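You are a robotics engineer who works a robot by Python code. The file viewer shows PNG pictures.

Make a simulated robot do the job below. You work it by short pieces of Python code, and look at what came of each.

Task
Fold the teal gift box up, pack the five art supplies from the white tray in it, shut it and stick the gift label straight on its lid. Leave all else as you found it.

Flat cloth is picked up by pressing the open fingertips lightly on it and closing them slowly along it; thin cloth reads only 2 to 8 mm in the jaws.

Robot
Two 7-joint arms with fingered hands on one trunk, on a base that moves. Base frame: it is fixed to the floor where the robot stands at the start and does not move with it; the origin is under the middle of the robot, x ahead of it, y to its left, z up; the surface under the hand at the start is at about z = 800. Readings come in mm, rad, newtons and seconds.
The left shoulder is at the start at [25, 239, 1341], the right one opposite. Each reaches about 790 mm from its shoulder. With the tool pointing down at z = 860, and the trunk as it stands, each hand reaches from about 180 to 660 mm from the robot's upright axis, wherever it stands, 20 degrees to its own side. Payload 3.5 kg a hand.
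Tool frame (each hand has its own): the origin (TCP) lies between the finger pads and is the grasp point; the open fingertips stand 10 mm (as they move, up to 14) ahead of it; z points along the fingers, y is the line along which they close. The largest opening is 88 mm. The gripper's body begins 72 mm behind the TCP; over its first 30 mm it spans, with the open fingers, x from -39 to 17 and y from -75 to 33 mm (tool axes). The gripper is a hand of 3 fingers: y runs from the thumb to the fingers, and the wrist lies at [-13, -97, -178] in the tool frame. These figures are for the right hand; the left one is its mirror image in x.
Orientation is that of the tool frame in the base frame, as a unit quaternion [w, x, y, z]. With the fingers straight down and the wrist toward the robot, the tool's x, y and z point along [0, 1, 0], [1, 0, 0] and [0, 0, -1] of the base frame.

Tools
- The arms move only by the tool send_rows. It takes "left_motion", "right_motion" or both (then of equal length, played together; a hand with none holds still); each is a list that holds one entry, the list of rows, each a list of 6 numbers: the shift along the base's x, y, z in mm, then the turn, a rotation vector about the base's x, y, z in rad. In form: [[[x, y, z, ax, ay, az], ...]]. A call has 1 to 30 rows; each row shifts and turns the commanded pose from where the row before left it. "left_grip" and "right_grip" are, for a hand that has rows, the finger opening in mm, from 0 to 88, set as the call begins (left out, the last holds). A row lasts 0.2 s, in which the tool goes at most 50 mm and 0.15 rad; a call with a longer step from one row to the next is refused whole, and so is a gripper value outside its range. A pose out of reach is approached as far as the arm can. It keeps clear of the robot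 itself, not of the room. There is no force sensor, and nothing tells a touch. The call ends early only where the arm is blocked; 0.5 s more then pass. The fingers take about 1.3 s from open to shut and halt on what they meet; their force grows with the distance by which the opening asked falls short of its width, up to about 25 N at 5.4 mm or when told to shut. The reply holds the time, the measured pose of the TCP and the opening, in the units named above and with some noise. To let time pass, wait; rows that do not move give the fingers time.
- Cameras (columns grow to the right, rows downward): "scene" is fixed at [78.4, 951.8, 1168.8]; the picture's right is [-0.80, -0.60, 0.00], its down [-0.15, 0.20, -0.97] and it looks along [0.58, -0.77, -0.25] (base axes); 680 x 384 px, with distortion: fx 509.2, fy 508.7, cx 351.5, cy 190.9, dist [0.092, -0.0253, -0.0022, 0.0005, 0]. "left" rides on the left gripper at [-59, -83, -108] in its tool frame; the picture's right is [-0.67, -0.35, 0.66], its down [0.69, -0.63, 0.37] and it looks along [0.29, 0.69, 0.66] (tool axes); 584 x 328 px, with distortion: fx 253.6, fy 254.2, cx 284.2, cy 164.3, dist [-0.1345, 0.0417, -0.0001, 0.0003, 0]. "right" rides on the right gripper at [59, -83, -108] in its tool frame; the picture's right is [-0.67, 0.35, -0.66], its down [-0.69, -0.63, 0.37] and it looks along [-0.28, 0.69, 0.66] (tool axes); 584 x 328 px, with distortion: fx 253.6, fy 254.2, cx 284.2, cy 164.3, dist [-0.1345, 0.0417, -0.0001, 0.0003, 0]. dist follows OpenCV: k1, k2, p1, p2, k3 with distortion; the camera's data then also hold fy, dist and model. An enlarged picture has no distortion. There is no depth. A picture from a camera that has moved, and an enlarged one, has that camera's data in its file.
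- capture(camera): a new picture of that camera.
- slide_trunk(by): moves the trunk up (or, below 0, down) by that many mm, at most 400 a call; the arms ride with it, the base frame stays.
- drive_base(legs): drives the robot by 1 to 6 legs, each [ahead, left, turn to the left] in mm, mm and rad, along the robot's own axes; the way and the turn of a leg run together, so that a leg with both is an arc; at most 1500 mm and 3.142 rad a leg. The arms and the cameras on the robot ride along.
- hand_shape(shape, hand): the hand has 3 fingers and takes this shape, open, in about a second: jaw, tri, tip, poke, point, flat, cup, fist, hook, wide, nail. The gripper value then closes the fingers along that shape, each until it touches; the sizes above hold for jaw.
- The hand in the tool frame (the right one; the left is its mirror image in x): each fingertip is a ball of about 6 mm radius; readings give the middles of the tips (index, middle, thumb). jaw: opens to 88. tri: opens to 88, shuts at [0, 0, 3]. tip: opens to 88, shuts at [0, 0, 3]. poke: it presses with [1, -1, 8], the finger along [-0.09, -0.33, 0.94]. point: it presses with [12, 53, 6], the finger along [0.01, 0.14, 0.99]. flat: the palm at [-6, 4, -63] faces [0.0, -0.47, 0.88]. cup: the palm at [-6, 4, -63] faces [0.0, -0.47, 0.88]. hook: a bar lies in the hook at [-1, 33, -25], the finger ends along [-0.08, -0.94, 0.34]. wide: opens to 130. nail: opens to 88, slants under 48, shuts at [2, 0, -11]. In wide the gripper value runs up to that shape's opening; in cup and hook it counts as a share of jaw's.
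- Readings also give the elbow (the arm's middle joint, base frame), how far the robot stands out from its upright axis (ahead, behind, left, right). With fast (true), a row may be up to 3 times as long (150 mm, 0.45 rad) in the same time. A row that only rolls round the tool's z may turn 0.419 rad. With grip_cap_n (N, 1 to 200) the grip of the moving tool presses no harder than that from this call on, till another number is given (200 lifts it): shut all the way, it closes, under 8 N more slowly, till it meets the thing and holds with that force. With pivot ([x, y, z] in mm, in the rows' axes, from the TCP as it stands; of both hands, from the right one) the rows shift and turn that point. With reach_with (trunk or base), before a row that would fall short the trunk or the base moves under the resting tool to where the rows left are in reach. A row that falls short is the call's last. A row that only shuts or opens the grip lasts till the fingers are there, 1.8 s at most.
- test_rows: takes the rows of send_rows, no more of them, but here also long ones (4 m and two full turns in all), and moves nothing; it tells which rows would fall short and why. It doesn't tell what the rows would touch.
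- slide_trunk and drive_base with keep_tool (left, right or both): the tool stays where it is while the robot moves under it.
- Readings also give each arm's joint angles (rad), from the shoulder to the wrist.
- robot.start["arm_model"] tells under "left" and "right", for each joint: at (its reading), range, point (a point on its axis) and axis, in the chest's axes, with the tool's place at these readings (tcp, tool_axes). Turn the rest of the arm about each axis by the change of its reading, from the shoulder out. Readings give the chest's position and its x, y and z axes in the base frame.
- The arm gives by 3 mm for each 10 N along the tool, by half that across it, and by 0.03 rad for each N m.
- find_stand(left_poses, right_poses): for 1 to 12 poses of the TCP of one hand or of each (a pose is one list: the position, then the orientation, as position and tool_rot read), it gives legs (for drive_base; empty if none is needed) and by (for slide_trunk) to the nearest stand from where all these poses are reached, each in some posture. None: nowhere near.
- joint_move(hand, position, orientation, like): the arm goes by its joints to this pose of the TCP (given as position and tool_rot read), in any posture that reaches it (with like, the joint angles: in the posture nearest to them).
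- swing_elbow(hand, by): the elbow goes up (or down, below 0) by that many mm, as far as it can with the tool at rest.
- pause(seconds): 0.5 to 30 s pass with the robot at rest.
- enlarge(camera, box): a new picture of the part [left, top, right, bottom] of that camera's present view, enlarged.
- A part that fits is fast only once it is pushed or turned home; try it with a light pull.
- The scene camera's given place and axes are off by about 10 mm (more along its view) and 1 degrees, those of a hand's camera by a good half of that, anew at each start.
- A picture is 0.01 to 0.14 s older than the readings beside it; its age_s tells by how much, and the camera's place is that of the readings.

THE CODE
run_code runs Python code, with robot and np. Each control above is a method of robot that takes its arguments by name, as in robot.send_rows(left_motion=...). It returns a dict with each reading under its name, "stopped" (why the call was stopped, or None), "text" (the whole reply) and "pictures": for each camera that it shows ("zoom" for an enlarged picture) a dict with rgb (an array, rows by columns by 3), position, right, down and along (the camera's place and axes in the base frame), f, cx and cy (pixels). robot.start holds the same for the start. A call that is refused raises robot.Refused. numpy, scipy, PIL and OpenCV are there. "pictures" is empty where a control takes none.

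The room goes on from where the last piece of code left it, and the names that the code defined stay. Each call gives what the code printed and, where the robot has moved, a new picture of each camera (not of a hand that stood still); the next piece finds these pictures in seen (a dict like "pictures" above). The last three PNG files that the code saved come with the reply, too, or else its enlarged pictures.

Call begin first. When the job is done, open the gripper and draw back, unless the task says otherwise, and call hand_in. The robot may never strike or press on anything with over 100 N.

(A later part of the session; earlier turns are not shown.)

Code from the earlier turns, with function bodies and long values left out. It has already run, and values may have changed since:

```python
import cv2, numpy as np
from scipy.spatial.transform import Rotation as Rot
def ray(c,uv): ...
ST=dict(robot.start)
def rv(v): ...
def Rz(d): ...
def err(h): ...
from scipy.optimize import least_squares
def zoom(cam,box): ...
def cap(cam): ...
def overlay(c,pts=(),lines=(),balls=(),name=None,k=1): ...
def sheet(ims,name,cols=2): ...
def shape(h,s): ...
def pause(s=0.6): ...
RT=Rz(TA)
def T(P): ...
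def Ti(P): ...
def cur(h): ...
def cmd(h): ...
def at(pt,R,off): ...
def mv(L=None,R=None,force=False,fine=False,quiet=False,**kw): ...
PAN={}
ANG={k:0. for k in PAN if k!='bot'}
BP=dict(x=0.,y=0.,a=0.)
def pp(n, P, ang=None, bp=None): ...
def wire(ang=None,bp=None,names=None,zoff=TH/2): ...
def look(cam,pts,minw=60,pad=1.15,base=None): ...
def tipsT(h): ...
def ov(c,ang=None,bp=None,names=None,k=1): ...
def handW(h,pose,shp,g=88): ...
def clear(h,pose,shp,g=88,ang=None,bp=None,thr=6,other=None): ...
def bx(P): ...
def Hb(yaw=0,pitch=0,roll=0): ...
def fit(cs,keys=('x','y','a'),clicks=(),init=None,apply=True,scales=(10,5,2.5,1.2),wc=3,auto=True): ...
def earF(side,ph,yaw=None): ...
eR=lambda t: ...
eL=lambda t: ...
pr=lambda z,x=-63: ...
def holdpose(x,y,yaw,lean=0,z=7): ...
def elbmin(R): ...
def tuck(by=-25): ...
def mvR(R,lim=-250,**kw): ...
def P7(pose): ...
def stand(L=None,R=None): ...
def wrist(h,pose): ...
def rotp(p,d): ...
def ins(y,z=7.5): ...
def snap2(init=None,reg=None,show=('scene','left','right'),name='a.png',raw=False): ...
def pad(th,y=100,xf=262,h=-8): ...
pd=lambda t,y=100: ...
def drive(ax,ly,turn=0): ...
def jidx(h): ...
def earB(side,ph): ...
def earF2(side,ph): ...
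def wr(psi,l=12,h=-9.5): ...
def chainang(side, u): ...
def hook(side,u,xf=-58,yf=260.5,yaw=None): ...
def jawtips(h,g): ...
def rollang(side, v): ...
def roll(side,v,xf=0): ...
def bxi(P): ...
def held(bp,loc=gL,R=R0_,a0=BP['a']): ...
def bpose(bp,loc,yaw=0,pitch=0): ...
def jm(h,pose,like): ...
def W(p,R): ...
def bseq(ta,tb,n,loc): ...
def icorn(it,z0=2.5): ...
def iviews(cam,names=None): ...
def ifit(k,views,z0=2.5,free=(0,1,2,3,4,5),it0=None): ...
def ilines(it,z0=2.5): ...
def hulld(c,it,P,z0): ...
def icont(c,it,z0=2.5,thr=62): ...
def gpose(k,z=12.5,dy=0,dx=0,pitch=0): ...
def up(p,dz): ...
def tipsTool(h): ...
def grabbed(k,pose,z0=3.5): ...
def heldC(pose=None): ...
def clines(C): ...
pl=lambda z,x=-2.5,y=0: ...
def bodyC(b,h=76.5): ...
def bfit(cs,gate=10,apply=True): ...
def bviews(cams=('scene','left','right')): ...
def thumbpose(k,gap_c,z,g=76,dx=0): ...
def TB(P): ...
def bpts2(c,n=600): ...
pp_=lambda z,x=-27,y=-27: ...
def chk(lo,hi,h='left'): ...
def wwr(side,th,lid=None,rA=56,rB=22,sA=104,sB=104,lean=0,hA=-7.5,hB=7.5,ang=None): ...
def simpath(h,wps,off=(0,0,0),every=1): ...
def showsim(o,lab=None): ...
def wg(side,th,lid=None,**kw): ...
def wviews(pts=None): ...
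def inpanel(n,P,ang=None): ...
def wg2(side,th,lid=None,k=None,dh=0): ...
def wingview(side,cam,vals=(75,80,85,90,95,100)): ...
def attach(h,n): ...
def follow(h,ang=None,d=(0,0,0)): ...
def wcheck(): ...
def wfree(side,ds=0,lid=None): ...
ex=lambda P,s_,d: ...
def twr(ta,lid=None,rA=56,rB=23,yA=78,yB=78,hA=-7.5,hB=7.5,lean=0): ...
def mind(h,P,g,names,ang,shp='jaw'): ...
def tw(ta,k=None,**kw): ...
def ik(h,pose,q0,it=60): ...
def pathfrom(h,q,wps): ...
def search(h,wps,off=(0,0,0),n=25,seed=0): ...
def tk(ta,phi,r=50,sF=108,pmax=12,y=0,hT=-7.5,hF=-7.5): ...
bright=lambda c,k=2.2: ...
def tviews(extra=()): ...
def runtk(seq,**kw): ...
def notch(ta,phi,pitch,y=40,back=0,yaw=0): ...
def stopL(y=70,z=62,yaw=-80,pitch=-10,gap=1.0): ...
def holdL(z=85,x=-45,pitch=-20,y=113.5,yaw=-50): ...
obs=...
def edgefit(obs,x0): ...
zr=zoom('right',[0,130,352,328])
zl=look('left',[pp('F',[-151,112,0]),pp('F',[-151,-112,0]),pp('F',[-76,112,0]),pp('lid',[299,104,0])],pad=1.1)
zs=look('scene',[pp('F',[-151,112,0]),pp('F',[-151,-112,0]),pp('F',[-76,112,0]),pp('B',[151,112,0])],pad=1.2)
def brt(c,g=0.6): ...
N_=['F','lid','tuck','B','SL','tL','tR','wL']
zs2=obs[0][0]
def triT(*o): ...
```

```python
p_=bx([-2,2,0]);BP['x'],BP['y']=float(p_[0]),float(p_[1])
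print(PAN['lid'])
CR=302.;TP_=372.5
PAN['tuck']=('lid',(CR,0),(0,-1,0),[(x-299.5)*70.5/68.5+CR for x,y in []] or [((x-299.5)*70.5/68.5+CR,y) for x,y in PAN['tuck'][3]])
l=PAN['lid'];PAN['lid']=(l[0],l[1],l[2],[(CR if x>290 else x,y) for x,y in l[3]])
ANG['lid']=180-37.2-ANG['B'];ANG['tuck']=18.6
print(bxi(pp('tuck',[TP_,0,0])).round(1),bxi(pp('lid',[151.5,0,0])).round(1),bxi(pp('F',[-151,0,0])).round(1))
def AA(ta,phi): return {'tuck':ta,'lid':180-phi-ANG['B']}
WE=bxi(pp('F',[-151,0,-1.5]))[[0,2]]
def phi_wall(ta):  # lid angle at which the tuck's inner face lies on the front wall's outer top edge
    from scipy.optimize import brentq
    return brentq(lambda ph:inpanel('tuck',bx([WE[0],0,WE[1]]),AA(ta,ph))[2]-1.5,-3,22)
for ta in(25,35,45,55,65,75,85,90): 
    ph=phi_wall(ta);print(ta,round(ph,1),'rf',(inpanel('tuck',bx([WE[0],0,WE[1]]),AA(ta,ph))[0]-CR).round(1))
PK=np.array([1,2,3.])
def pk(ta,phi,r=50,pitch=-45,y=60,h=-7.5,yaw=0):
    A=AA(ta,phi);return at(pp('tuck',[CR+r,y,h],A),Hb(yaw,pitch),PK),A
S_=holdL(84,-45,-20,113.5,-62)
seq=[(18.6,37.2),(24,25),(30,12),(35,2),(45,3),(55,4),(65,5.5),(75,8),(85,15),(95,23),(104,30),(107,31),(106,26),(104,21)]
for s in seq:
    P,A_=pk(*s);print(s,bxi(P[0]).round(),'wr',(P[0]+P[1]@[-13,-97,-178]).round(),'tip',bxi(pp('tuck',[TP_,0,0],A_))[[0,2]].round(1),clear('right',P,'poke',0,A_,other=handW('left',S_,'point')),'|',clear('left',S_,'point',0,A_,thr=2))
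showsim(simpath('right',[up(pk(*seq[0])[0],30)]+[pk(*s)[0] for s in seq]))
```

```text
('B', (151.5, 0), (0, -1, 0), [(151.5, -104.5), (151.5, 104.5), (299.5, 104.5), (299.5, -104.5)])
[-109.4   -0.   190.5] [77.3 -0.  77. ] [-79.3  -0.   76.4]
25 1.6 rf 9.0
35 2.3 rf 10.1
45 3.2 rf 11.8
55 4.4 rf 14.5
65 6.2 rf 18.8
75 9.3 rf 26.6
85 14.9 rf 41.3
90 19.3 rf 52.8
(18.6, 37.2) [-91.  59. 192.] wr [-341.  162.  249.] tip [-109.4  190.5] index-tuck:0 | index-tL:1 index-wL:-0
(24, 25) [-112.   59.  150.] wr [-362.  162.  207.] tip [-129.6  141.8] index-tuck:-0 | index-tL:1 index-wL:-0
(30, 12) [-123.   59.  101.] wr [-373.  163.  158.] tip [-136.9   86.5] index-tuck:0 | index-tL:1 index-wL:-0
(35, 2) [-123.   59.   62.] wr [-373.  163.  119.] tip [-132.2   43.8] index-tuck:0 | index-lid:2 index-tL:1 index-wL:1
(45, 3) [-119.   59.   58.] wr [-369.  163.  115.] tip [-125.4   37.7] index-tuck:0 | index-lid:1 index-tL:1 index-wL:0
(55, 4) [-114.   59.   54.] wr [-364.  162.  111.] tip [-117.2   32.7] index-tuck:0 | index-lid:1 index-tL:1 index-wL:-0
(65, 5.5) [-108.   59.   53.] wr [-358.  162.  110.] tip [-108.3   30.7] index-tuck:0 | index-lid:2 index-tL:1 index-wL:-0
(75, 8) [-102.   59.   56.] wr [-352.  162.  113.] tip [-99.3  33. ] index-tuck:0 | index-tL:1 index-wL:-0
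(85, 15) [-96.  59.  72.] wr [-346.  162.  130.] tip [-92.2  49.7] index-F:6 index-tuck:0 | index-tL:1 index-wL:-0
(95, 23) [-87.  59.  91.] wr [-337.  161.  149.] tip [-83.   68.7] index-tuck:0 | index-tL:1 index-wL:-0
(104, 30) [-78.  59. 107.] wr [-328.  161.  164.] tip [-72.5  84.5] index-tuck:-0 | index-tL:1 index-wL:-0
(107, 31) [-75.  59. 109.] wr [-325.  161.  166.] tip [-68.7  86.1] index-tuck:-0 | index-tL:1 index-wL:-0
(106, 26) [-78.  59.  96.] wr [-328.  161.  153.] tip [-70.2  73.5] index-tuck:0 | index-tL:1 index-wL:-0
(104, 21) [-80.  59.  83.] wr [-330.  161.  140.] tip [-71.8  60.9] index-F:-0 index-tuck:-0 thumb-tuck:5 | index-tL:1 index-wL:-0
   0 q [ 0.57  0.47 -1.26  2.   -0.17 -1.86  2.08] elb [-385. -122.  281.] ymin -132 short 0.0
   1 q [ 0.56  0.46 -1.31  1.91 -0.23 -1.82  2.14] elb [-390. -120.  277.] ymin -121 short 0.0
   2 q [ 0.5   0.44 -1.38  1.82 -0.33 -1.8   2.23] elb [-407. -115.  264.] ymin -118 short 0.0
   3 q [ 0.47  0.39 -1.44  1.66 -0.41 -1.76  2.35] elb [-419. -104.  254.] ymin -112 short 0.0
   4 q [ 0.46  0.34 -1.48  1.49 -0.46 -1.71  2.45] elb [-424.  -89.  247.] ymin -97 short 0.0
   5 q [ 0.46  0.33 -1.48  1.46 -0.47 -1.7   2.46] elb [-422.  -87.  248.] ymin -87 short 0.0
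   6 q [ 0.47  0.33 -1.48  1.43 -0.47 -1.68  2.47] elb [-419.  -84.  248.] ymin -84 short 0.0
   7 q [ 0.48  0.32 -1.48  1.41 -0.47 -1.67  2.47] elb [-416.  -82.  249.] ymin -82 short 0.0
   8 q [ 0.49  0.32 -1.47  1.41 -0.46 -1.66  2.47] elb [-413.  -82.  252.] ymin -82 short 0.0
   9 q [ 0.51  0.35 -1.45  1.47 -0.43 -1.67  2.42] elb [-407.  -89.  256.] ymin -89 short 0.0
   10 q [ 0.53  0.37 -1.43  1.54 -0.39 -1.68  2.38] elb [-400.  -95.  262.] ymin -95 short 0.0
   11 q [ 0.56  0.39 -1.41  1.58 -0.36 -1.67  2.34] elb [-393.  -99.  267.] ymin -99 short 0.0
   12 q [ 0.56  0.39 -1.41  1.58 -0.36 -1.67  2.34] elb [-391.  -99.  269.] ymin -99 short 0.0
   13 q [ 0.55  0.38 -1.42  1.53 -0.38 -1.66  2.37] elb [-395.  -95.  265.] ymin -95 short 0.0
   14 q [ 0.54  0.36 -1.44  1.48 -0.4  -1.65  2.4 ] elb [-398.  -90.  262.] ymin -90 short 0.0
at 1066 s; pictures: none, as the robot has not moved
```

```python
from scipy.spatial.transform import Slerp
def interp(wps,n=6):
    o=[]
    for (p,R),(p2,R2) in zip(wps[:-1],wps[1:]):
        w=Rot.from_matrix(R2@R.T).as_rotvec()
        o+=[(p+(p2-p)*t,rv(w*t)@R) for t in np.linspace(0,1,n+1)[1:]]
    return o
c_=cur('right');P1=up(pk(18.6,37.2)[0],35)
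mv(R=[(c_[0]+[-15,0,45],c_[1]),P1]);shape('right','poke');print(tipsTool('right'))
shape('left','point');print(tipsTool('left'))
wl=[cur('left'),up(cur('left'),30),up((S_[0]+[0,30,0],S_[1]),70),up(S_,25)]
oth=handW('right',cur('right'),'poke')
print([clear('left',w,'point',thr=15,other=oth) for w in interp(wl)])
showsim(simpath('left',wl[1:]))
```

```text
right [-144.7  167.   225.2] err [ 1.6 -0.1 -1.5] [-0.2  0.3 -0.3] w 18.6 elb [-383. -122.  282.]
[[  2.6  -3.5   0.5]
 [ -6.6  -2.2 -34.5]
 [ 12.4   5.1 -30.2]]
[[-10.9  53.9  -0.6]
 [  8.1  -7.2 -44.4]
 [-16.1  27.1 -21.2]]
['', '', '', '', '', '', '', '', '', '', '', '', '', '', 'index-wL:15', 'index-wL:10', 'index-wL:5', 'index-wL:-0']
   0 q [-0.28  0.18 -0.37  2.45  0.7  -1.76  2.75] elb [-632.  497.  218.] ymin 497 short 0.0
   1 q [ 1.18  0.86 -1.78  1.56  0.62  0.14  0.62] elb [-303.  615.  454.] ymin 511 short 0.0
   2 q [ 1.08  0.71 -1.73  1.4   0.61  0.14  0.58] elb [-300.  585.  411.] ymin 585 short 0.0
at 1070 s; pictures: scene, right, left
```

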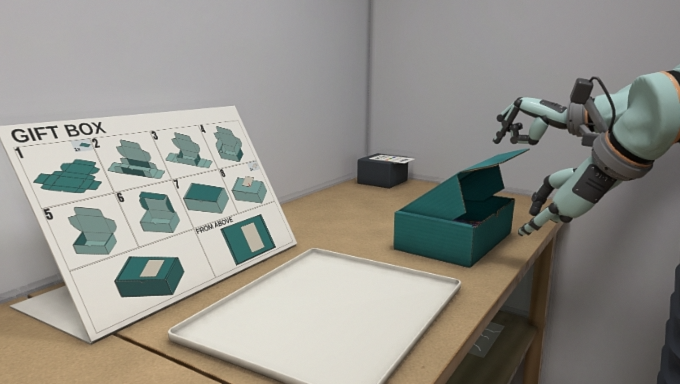

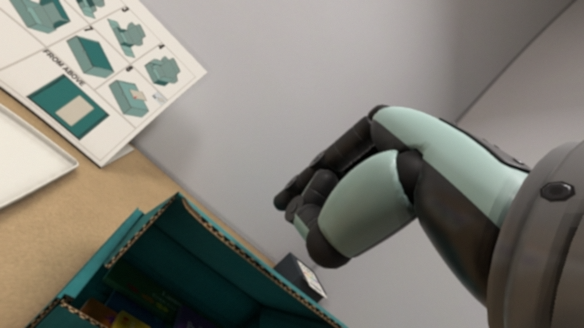

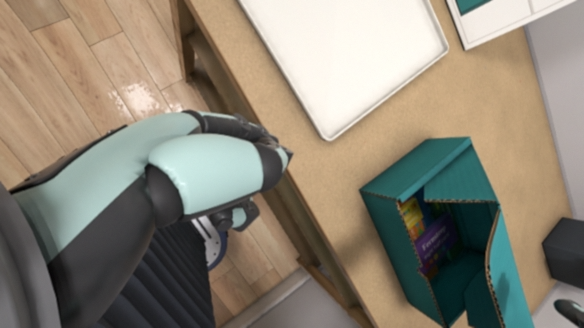

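```python
mv(R=up(cmd('right'),25),quiet=True)
shape('right','jaw');print(tipsTool('right'))
shape('right','poke');pause(0.5);print(tipsTool('right'))
S_=holdL(84,-45,-20,113.5,-62)
mv(L=[up(cur('left'),30),up((S_[0]+[0,30,0],S_[1]),70),(S_[0]+[0,6,20],S_[1])],fine=True)
tipL=lambda: bxi(np.array(tipsT('left'))[0])
print(tipL())
pts=[bx([-45,113,80]),bx([-45,119,104])]
ims=[look(k,pts,minw=w) for k,w in(('scene',100),('left',200),('right',150))]
sheet([overlay(brt(c),lines=wire(names=['tL','wL','F']),balls=T(np.array(tipsT('left'))[:1])) for c in ims],'a.png')
```

```text
[[  3.1  44.4   4. ]
 [ -8.4  44.7   4.7]
 [  0.6 -48.4   2. ]]
[[  1.9   0.1   2.8]
 [ -8.1  -3.1 -39.1]
 [  6.5  -2.5 -34.1]]
left [-108.7  274.9   85. ] err [ 0.3 -0.7 -0.4] [ 0.1  0.2 -0.2] w 0.3 elb [-300.  588.  409.]
[-44.967 118.585 103.1  ]
at 1081 s; pictures: scene, right, left, a.png
```

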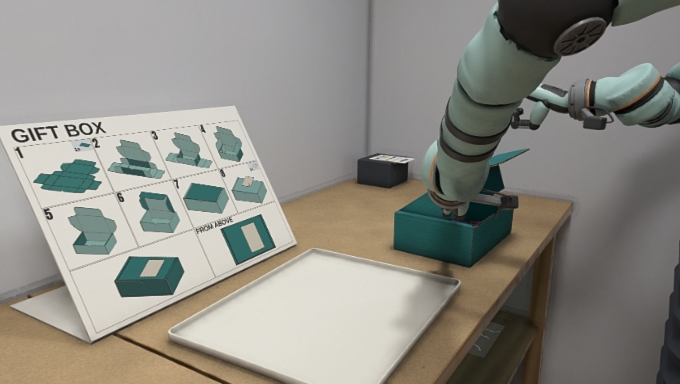

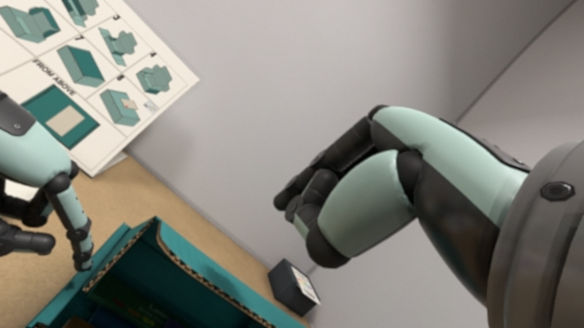

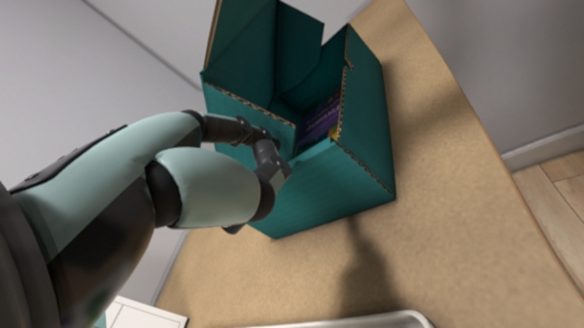

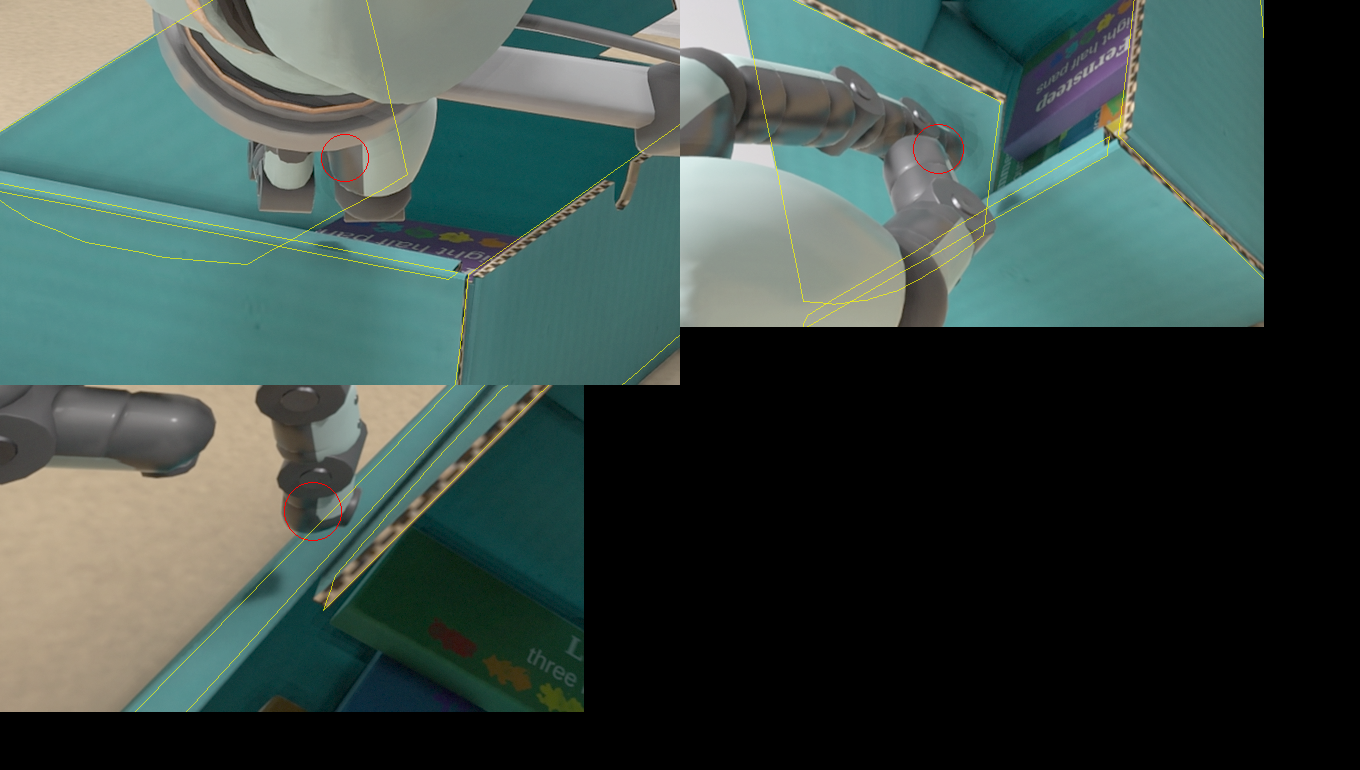

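```python
def avgtip(h='left',n=4):
    o=[];e=[]
    for _ in range(n):
        pause(0.5);o.append(bxi(np.array(tipsT(h))[0]));e.append(cur(h)[0]-cmd(h)[0])
    return np.mean(o,0).round(1),np.mean(e,0).round(1)
for z in(90,86,83,81):
    mv(L=holdL(z,-45,-20,115.3,-62),step=5,quiet=True);print(z,*avgtip(n=3),tipsTool('left')[0])
pts=[bx([-45,113,80]),bx([-45,119,104])]
ims=[look(k,pts,minw=w) for k,w in(('left',200),('right',150))]
sheet([overlay(brt(c),lines=wire(names=['tL','wL','F']),balls=T(np.array(tipsT('left'))[:1])) for c in ims],'a.png')
```

```text
90 [-44.9 114.7  88.3] [ 0.1 -0.4 -1.2] [-12.   53.   -0.1]
86 [-43.1 115.2  85.7] [1.9 0.  0.2] [-12.   53.   -0.1]
83 [-43.9 116.9  83. ] [1.2 1.2 0.7] [-11.5  52.    0.1]
81 [-43.7 115.3  81.2] [1.6 0.7 0.4] [-12.5  53.5  -0.1]
at 1089 s; pictures: scene, left, a.png
```

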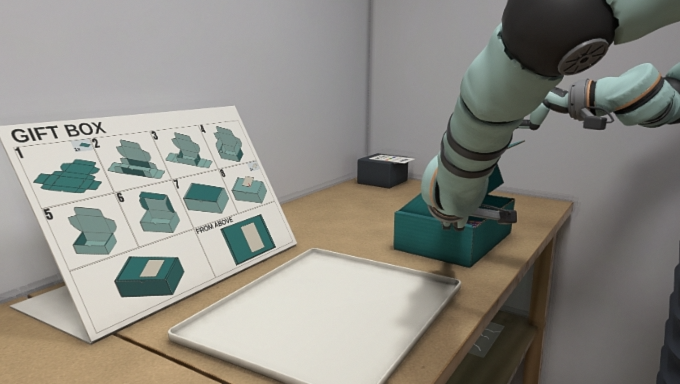

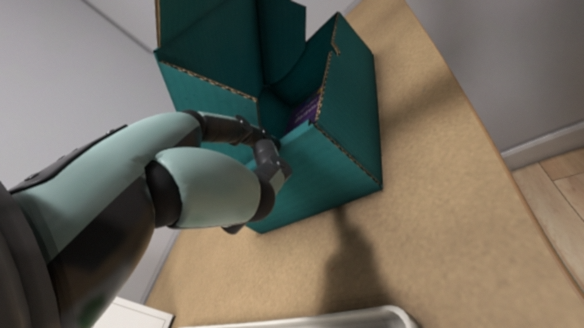

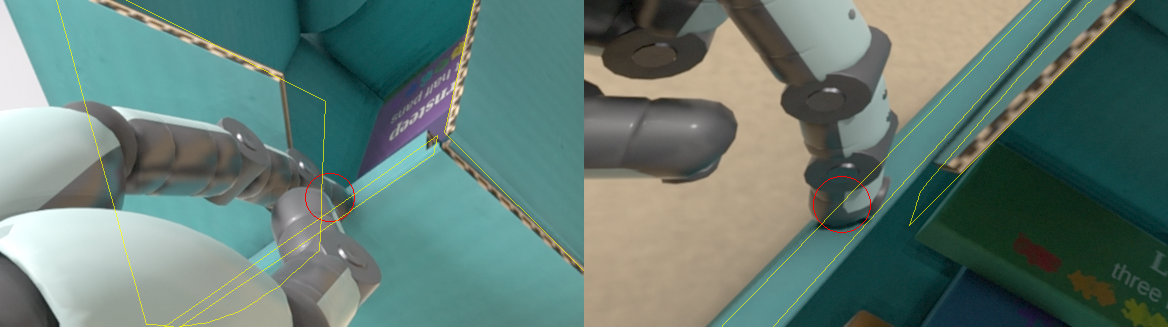

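```python
for z in(79,77):
    mv(L=holdL(z,-45,-20,115.3,-62),step=5,quiet=True);print(z,*avgtip(n=4),tipsTool('left')[0],err('left')[1].round(2))
ims=[look(k,pts,minw=w) for k,w in(('left',200),('right',150))]
cr=cap('right');cl=cap('left')
A_=AA(18.6,42)
sheet([overlay(brt(c),lines=wire(A_,names=['tL','wL','F']),balls=T(np.array(tipsT('left'))[:1])) for c in ims]+[ov(brt(c),A_,names=['lid','tuck','wL','F']) for c in(cl,cr)],'a.png')
```

```text
79 [-43.2 115.5  80.8] [ 1.8 -0.2  2.1] [-11.8  52.1   0.1] [-0.15  0.11 -0.03]
77 [-42.4 115.7  80.2] [2.6 0.7 3. ] [-12.2  53.5  -0.2] [-0.76 -0.21 -0.15]
at 1095 s; pictures: scene, left, a.png
```

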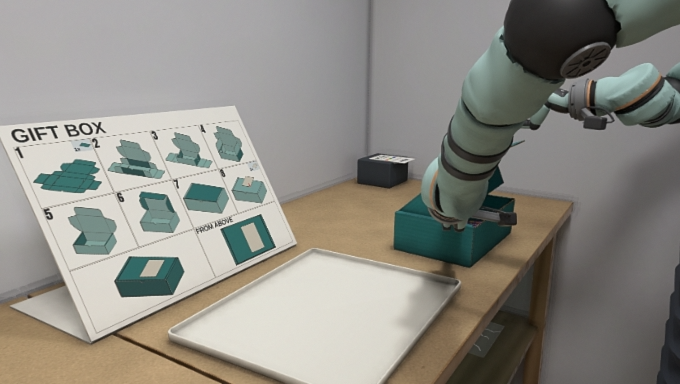

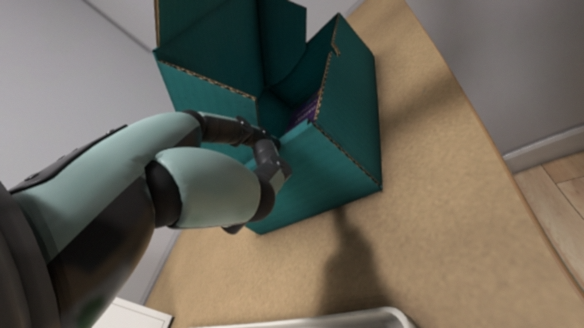

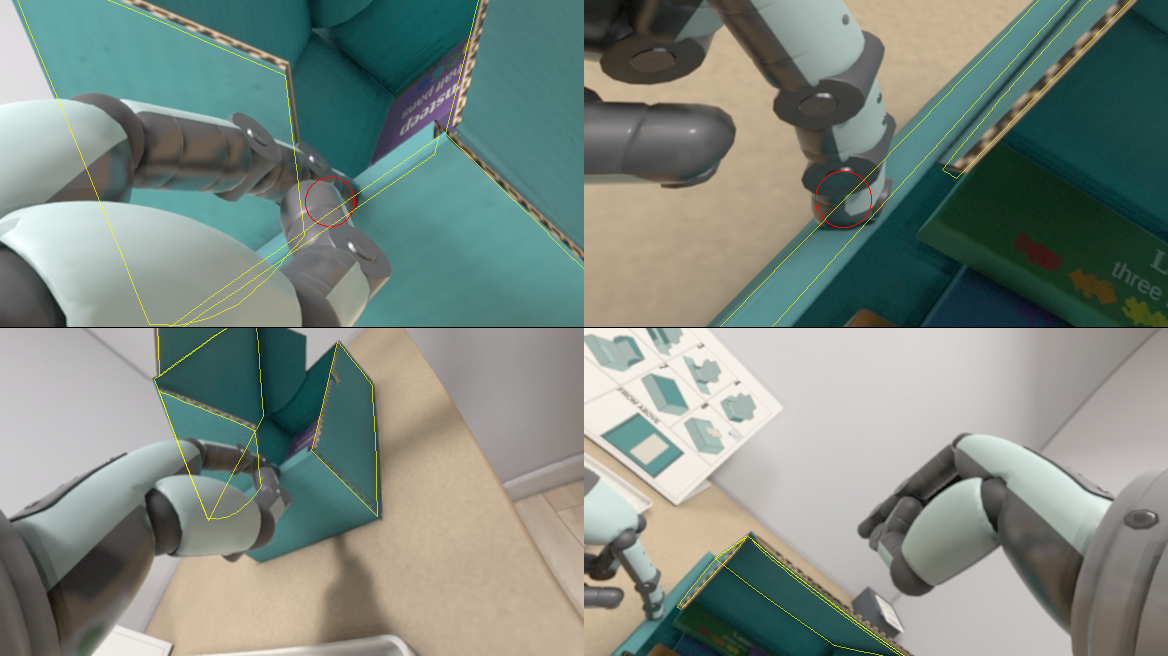

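```python
mv(L=holdL(76,-45,-20,115.3,-62),step=5,quiet=True)
ANG.update(AA(18.6,42));PK=np.array([2,0.5,2.8])
def runpk(seq,step=8,**kw):
    mv(R=[pk(*s,**kw)[0] for s in seq],step=step,astep=0.06);ANG.update(AA(*seq[-1][:2]))
def views(name='a.png'):
    pts=[bx([-80,110,0]),bx([-135,60,40]),bx([-70,100,150]),bx([-80,-110,80]),bx([-80,-110,0])]
    ims=[look('scene',pts,minw=160),cap('left'),cap('right')]
    b=T(np.array(tipsT('right'))[:1])
    sheet([overlay(brt(c,.75),lines=wire(names=['lid','tuck','F','wL']),balls=b) for c in ims]+[brt(look('left',pts,minw=200),.75)],name);return ims
mv(R=up(pk(18.6,42)[0],8),quiet=True)
runpk([(18.6,42),(22,32),(25,22),(29,12)])
print(tipsTool('right')[0]);vs=views()
```

```text
right [-176.5  167.4  101.5] err [ 1.   0.2 -1. ] [-0.1  0.1 -0.1] w 0.0 elb [-421. -107.  254.]
[1.5 0.1 2.2]
at 1099 s; pictures: scene, right, left, a.png
```

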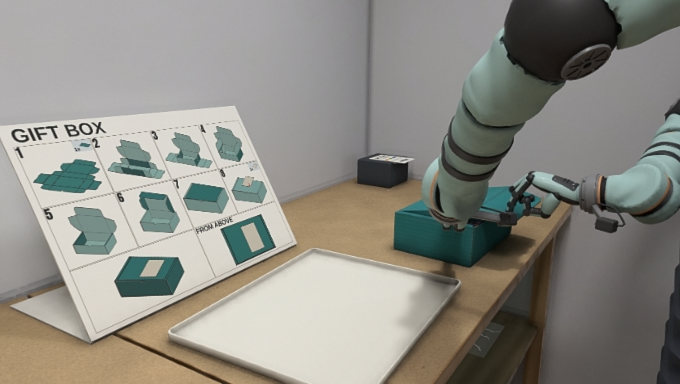

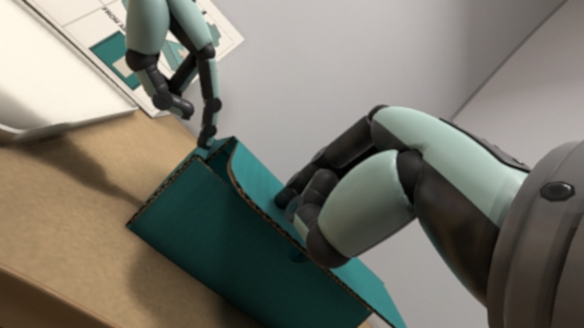

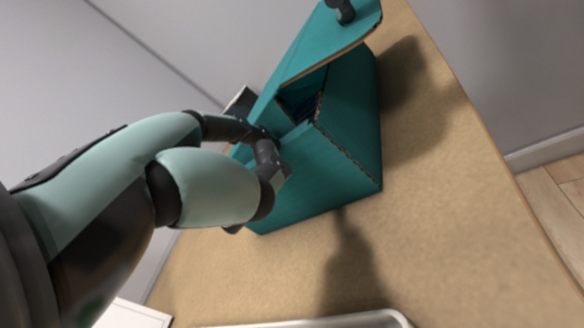

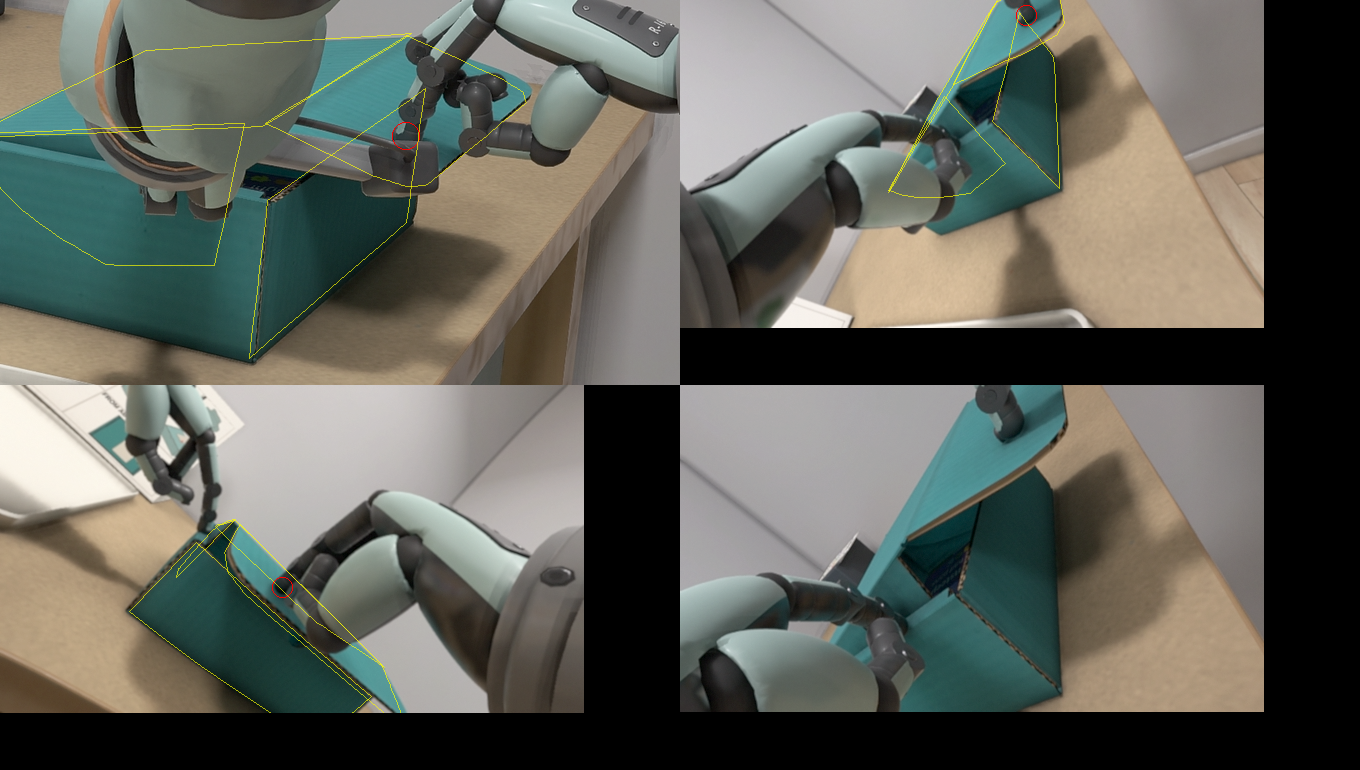

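```python
runpk([(33,5),(38,3),(45,3.5),(53,4.5),(60,5.6)],step=5)
print(tipsTool('right')[0],err('left')[0]@RT);vs=views()
```

```text
right [-168.4  166.8   56. ] err [-3.2  0.  -1. ] [-0.2  0.1 -0.2] w 0.0 elb [-421.  -86.  249.]
[ 3.1 -7.2 -0.5] [0.662 0.203 3.697]
at 1102 s; pictures: scene, right, a.png
```

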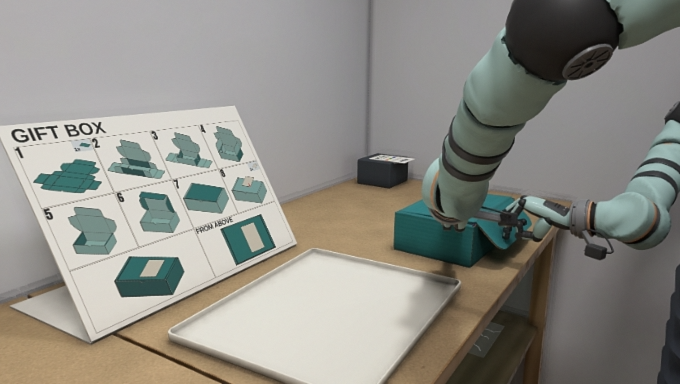

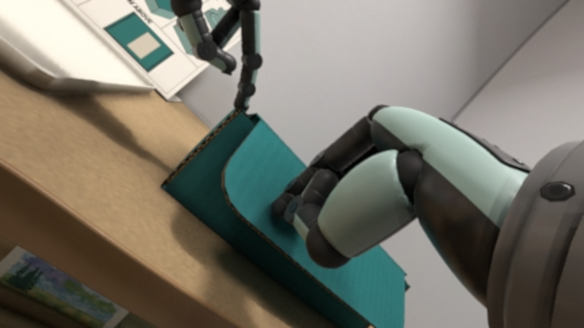

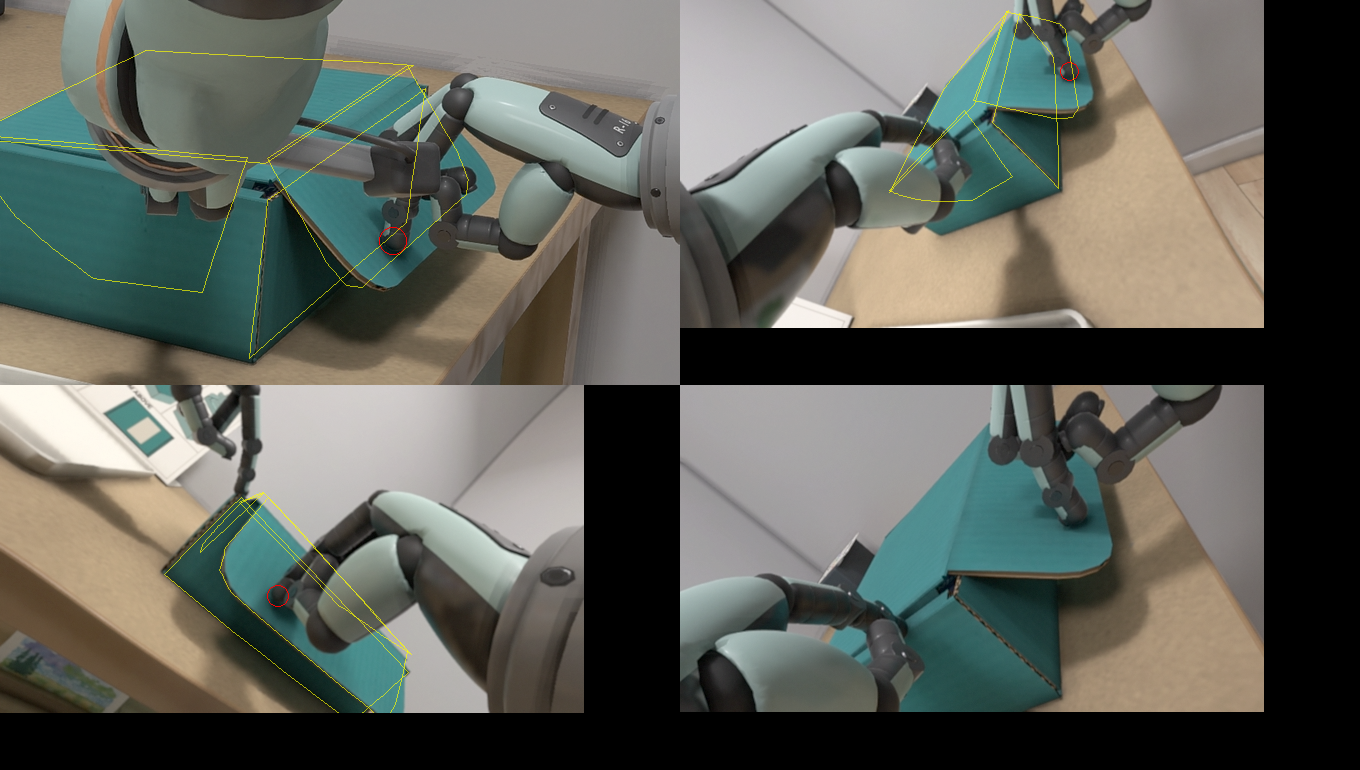

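```python
def tipR(): return np.array(tipsT('right'))[0]
zl=look('left',[bx([-80,110,0]),bx([-135,60,40]),bx([-70,100,150]),bx([-80,-110,80]),bx([-80,-110,0])],minw=200)
ck=[(vs[0],'tuck',(CR,99,0),(277,184)),(vs[0],'tuck',(367.4,93,0),(380,288)),(zl,'tuck',(CR,99,0),(268,187)),(zl,'tuck',(367.4,93,0),(425,183))]
fit([],('lid','tuck'),clicks=ck,auto=False)
print('phi',180-ANG['lid']-ANG['B'],'tip in tuck',inpanel('tuck',tipR())-[CR,0,0],bxi(tipR()))
print(np.mean([ (pause(0.5),cur('right')[0]-cmd('right')[0])[1] for _ in range(4)],0))
zz=look('left',[bx([-45,110,82]),bx([-75,105,82])],minw=110);zr=look('right',[bx([-45,110,82]),bx([-75,105,82])],minw=110)
sheet([ov(brt(zl),names=['lid','tuck','F']),ov(brt(vs[0]),names=['lid','tuck','F']),brt(zz),brt(zr)],'a.png')
```

```text
fit {'lid': 89.6, 'tuck': 41.4} median 2.67
phi 1.434862758404165 tip in tuck [53.818 60.999 -6.584] [-118.628   60.999   51.26 ]
[-2.119 -0.364 -1.137]
at 1104 s; pictures: scene, left, a.png
```

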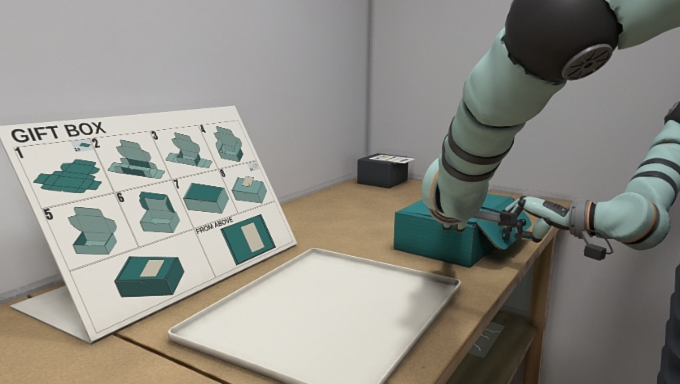

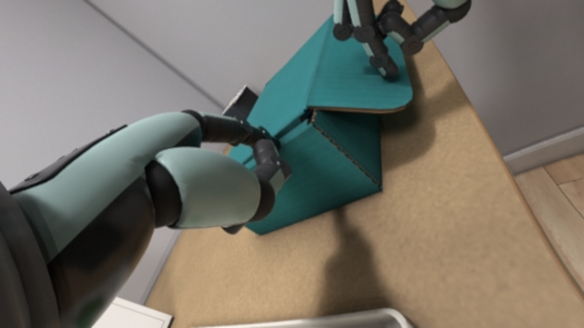

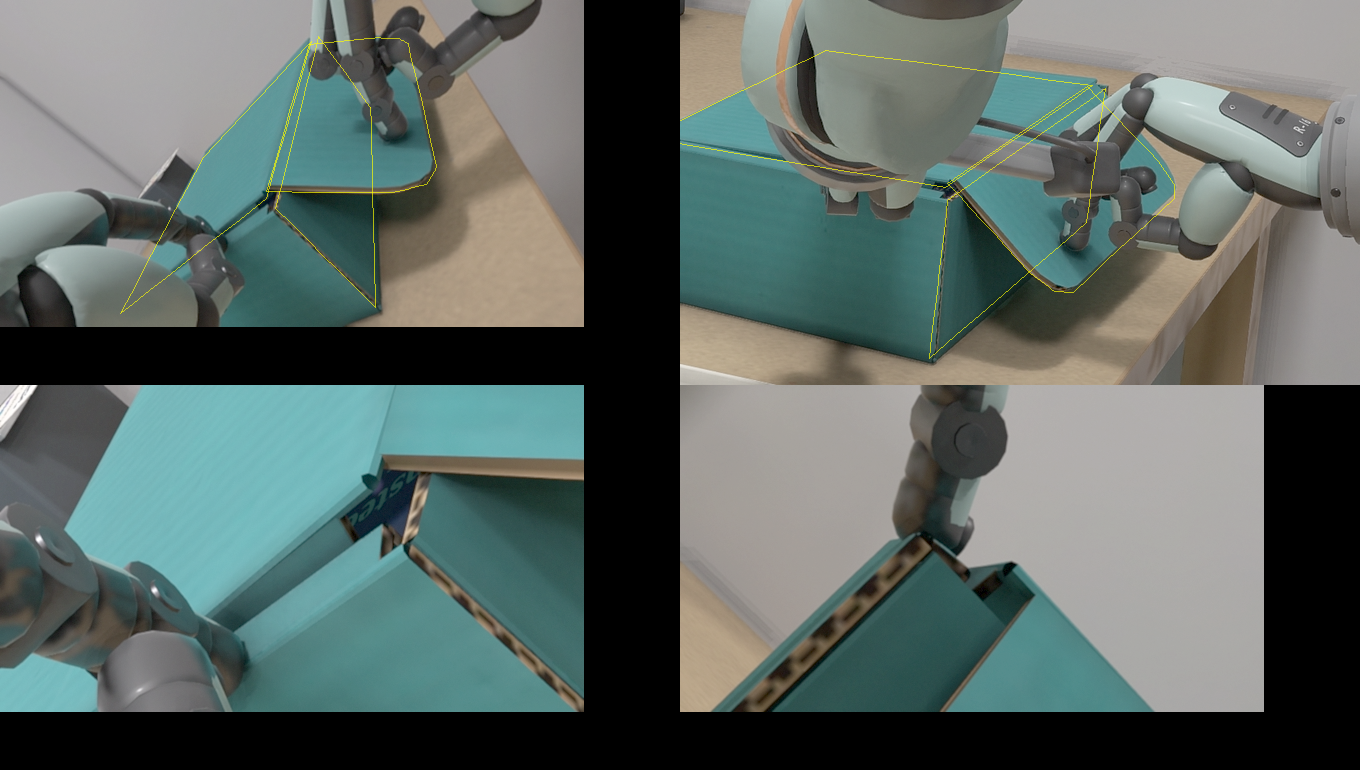

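```python
DO=cmd('right')[0]+cmd('right')[1]@PK-tipR();print(DO)
def servo(seq,r=54,lim=22,gain=0.6,h=-7.0):
    global DO
    for ta,ph,pi in seq:
        P,A=pk(ta,ph,r=r,pitch=pi,h=h);tg=P[0]+P[1]@PK
        mv(R=(P[0]+DO,P[1]),step=5,astep=0.05,quiet=True)
        e=tg-tipR();e[1]=0;DO=DO+gain*e;DO[1]=0
        if np.linalg.norm(DO)>lim: DO*=lim/np.linalg.norm(DO)
        print((ta,ph),'miss',e.round(1),'DO',DO.round(1),'tip',tipsTool('right')[0].round(1),'arm',(err('right')[0]@RT).round(1),'L',tipL().round(0))
        ANG.update(A)
servo([(47,3.3,-50),(53,4.3,-55),(59,5.5,-60),(65,7,-60),(71,9,-60)])
vs=views()
```

```text
[10.989 -0.827  3.792]
(47, 3.3) miss [1.8 0.  0.6] DO [12.1  0.   4.1] tip [ 3.8 -8.8 -2.1] arm [-3.1 -0.8 -0.4] L [-43. 117.  80.]
(53, 4.3) miss [0.5 0.  0.5] DO [12.4  0.   4.5] tip [ 3.1 -8.2 -2.1] arm [-3.6 -0.3 -0.4] L [-43. 116.  79.]
(59, 5.5) miss [-1.6  0.   0.1] DO [11.4  0.   4.5] tip [ 2.9 -6.3 -1.6] arm [-3.5 -0.2 -0.9] L [-44. 116.  79.]
(65, 7) miss [-0.7  0.   3.1] DO [11.   0.   6.4] tip [ 3.8 -9.  -1.4] arm [-2.4  0.2 -1.5] L [-44. 116.  79.]
(71, 9) miss [0.  0.  0.7] DO [11.   0.   6.8] tip [ 3.8 -9.  -1.4] arm [-2.7 -0.1 -1. ] L [-44. 116.  79.]
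at 1108 s; pictures: scene, right, left, a.png
```

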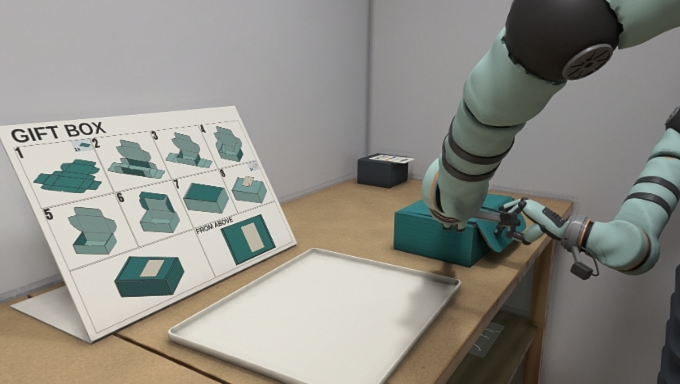

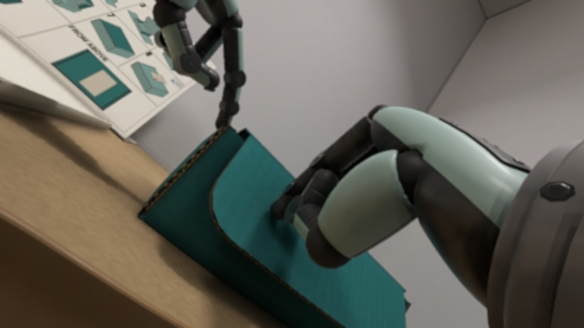

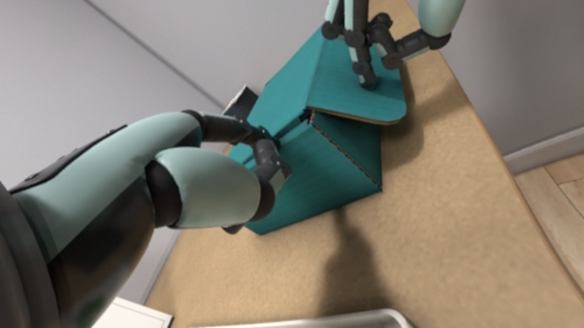

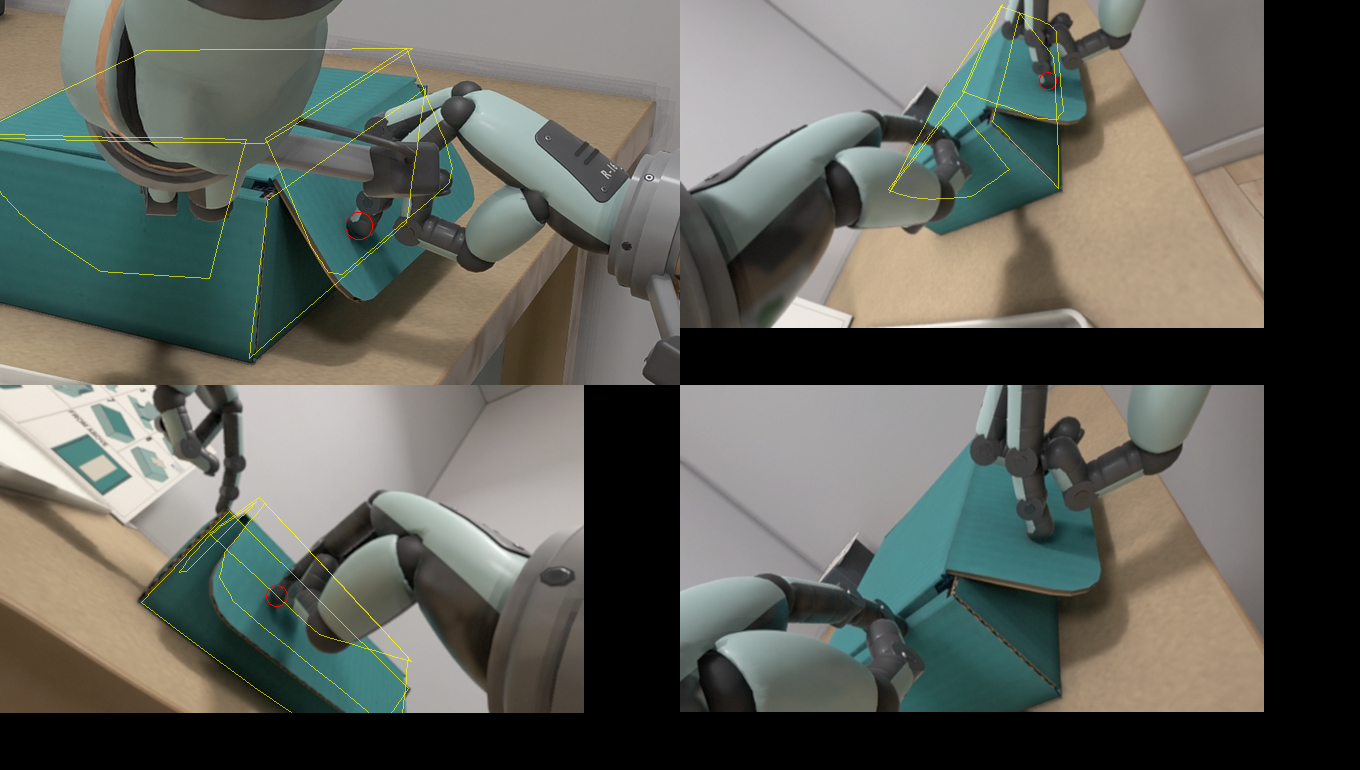

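```python
c_=cmd('right');Rn=Hb(0,-45)
def tipP(p,R): return at(bx(p),R,PK)
mv(R=[tipP([-112,60,64],Hb(0,-55)),tipP([-120,60,80],Rn),tipP([-120,60,115],Rn),tipP([-112,60,160],Rn),tipP([-100,60,200],Rn),tipP([-110,60,240],Rn)],step=7)
pause(1)
ANG.update(AA(19,30));vs=views()
```

```text
right [-169.2  166.2  241.3] err [-1.6 -0.7 -0.3] [0.1 0.2 0.2] w 0.0 elb [-396. -125.  270.]
at 1116 s; pictures: scene, right, a.png
```

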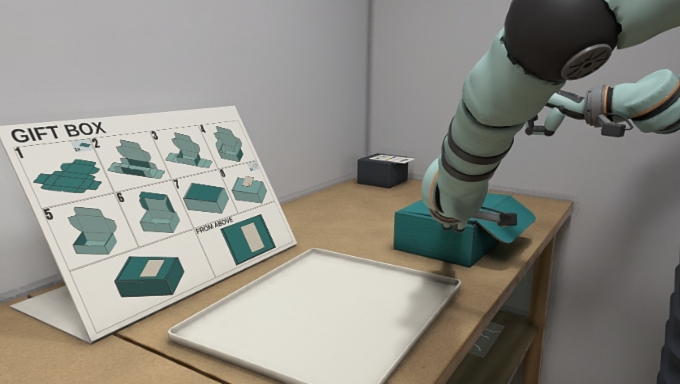

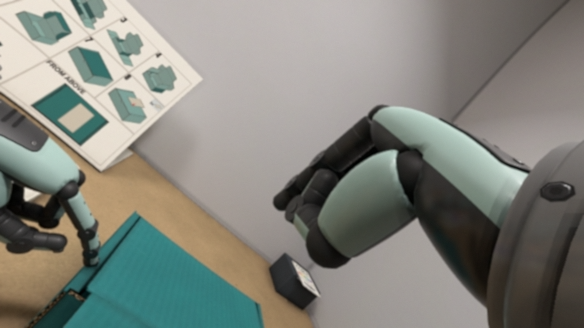

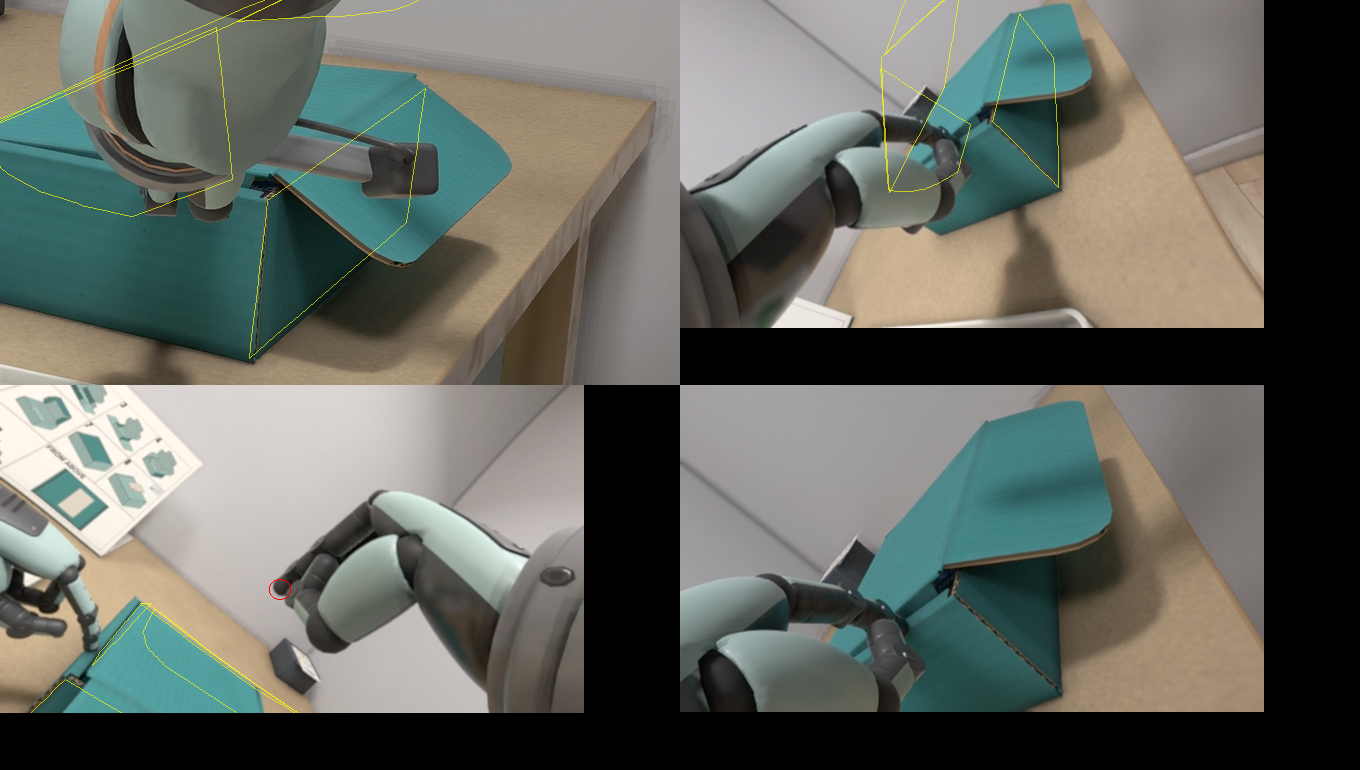

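```python
zl=look('left',[bx([-80,110,0]),bx([-135,60,40]),bx([-70,100,150]),bx([-80,-110,80]),bx([-80,-110,0])],minw=200)
ANG.update(AA(31,3))
ck=[(vs[0],'tuck',(CR,99,0),(274,177)),(vs[0],'tuck',(367.4,93,0),(398,264)),(zl,'tuck',(CR,99,0),(264,182)),(zl,'tuck',(367.4,93,0),(423,150))]
fit([],('lid','tuck'),clicks=ck,auto=False);ta0=ANG['tuck'];ph0=180-ANG['lid']-ANG['B'];print(ta0,ph0)
shape('right','jaw');mv(R=cmd('right'),rg=84,quiet=True);pause(0.5);print(tipsTool('right'))
TH_=np.array([0,-48,2.])
def th(ta,phi,r0=60,pitch=-38,y=55,h=-7.0):
    A=AA(ta,phi);r=r0-6*np.radians(ta-phi-28);return at(pp('tuck',[CR+r,y,h],A),Hb(0,pitch),TH_),A
seq=[(ta0,ph0),(42,2.5),(50,3),(57,4),(64,6),(70,8.5),(76,12),(82,17),(88,23),(94,29),(101,31.5),(107,31.5),(106,26),(105,23)]
LW=handW('left',cur('left'),'point')
for s in seq:
    P,A_=th(*s);print(np.round(s,1),bxi(P[0]+P[1]@TH_).round(),'tip',bxi(pp('tuck',[TP_,0,0],A_))[[0,2]].round(1),clear('right',P,'jaw',84,A_,other=LW))
showsim(simpath('right',[up(th(*seq[0])[0],30)]+[th(*s)[0] for s in seq[::3]]))
```

```text
fit {'lid': 88.4, 'tuck': 32.0} median 2.89
32.02091766591053 2.596842660912216
[[  5.9  44.6   4.7]
 [ -8.7  47.9   3.2]
 [  0.4 -48.2   1.8]]
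[32.   2.6] [-129.   55.   61.] tip [-134.4   49.2] thumb-tuck:0
[42.   2.5] [-123.   55.   52.] tip [-127.4   38.7] thumb-tuck:0
[50  3] [-118.   55.   47.] tip [-121.1   33.3] thumb-tuck:0
[57  4] [-113.   55.   46.] tip [-115.2   31.2] thumb-tuck:0
[64  6] [-108.   55.   48.] tip [-109.7   32.9] thumb-tuck:0
[70.   8.5] [-105.   55.   53.] tip [-105.2   37.3] thumb-tuck:0
[76 12] [-101.   55.   61.] tip [-100.8   44.9] thumb-tuck:0
[82 17] [-97.  55.  73.] tip [-96.4  57.1] thumb-tuck:0
[88 23] [-91.  55.  88.] tip [-91.   71.9] thumb-tuck:0
[94 29] [-84.  55. 102.] tip [-84.1  86.1] thumb-tuck:0
[101.   31.5] [-77.  55. 106.] tip [-75.7  89.6] thumb-tuck:0
[107.   31.5] [-72.  55. 104.] tip [-68.7  87.4] thumb-tuck:0
[106  26] [-74.  55.  90.] tip [-70.2  73.5] thumb-tuck:0
[105  23] [-76.  55.  83.] tip [-71.  66.] thumb-F:1 thumb-tuck:0
   0 q [ 0.52  0.45 -1.34  1.75 -0.23 -1.68  2.19] elb [-400. -115.  269.] ymin -124 short 0.0
   1 q [ 0.52  0.42 -1.37  1.64 -0.29 -1.63  2.26] elb [-403. -107.  264.] ymin -112 short 0.0
   2 q [ 0.55  0.39 -1.39  1.54 -0.3  -1.57  2.29] elb [-395.  -99.  267.] ymin -99 short 0.0
   3 q [ 0.57  0.41 -1.36  1.57 -0.27 -1.57  2.26] elb [-387. -102.  273.] ymin -102 short 0.0
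   4 q [ 0.62  0.45 -1.3   1.68 -0.17 -1.59  2.16] elb [-374. -111.  285.] ymin -111 short 0.0
   5 q [ 0.63  0.43 -1.32  1.6  -0.19 -1.55  2.19] elb [-370. -105.  287.] ymin -105 short 0.0
at 1118 s; pictures: scene, right, left, 1815_zoom.png
```

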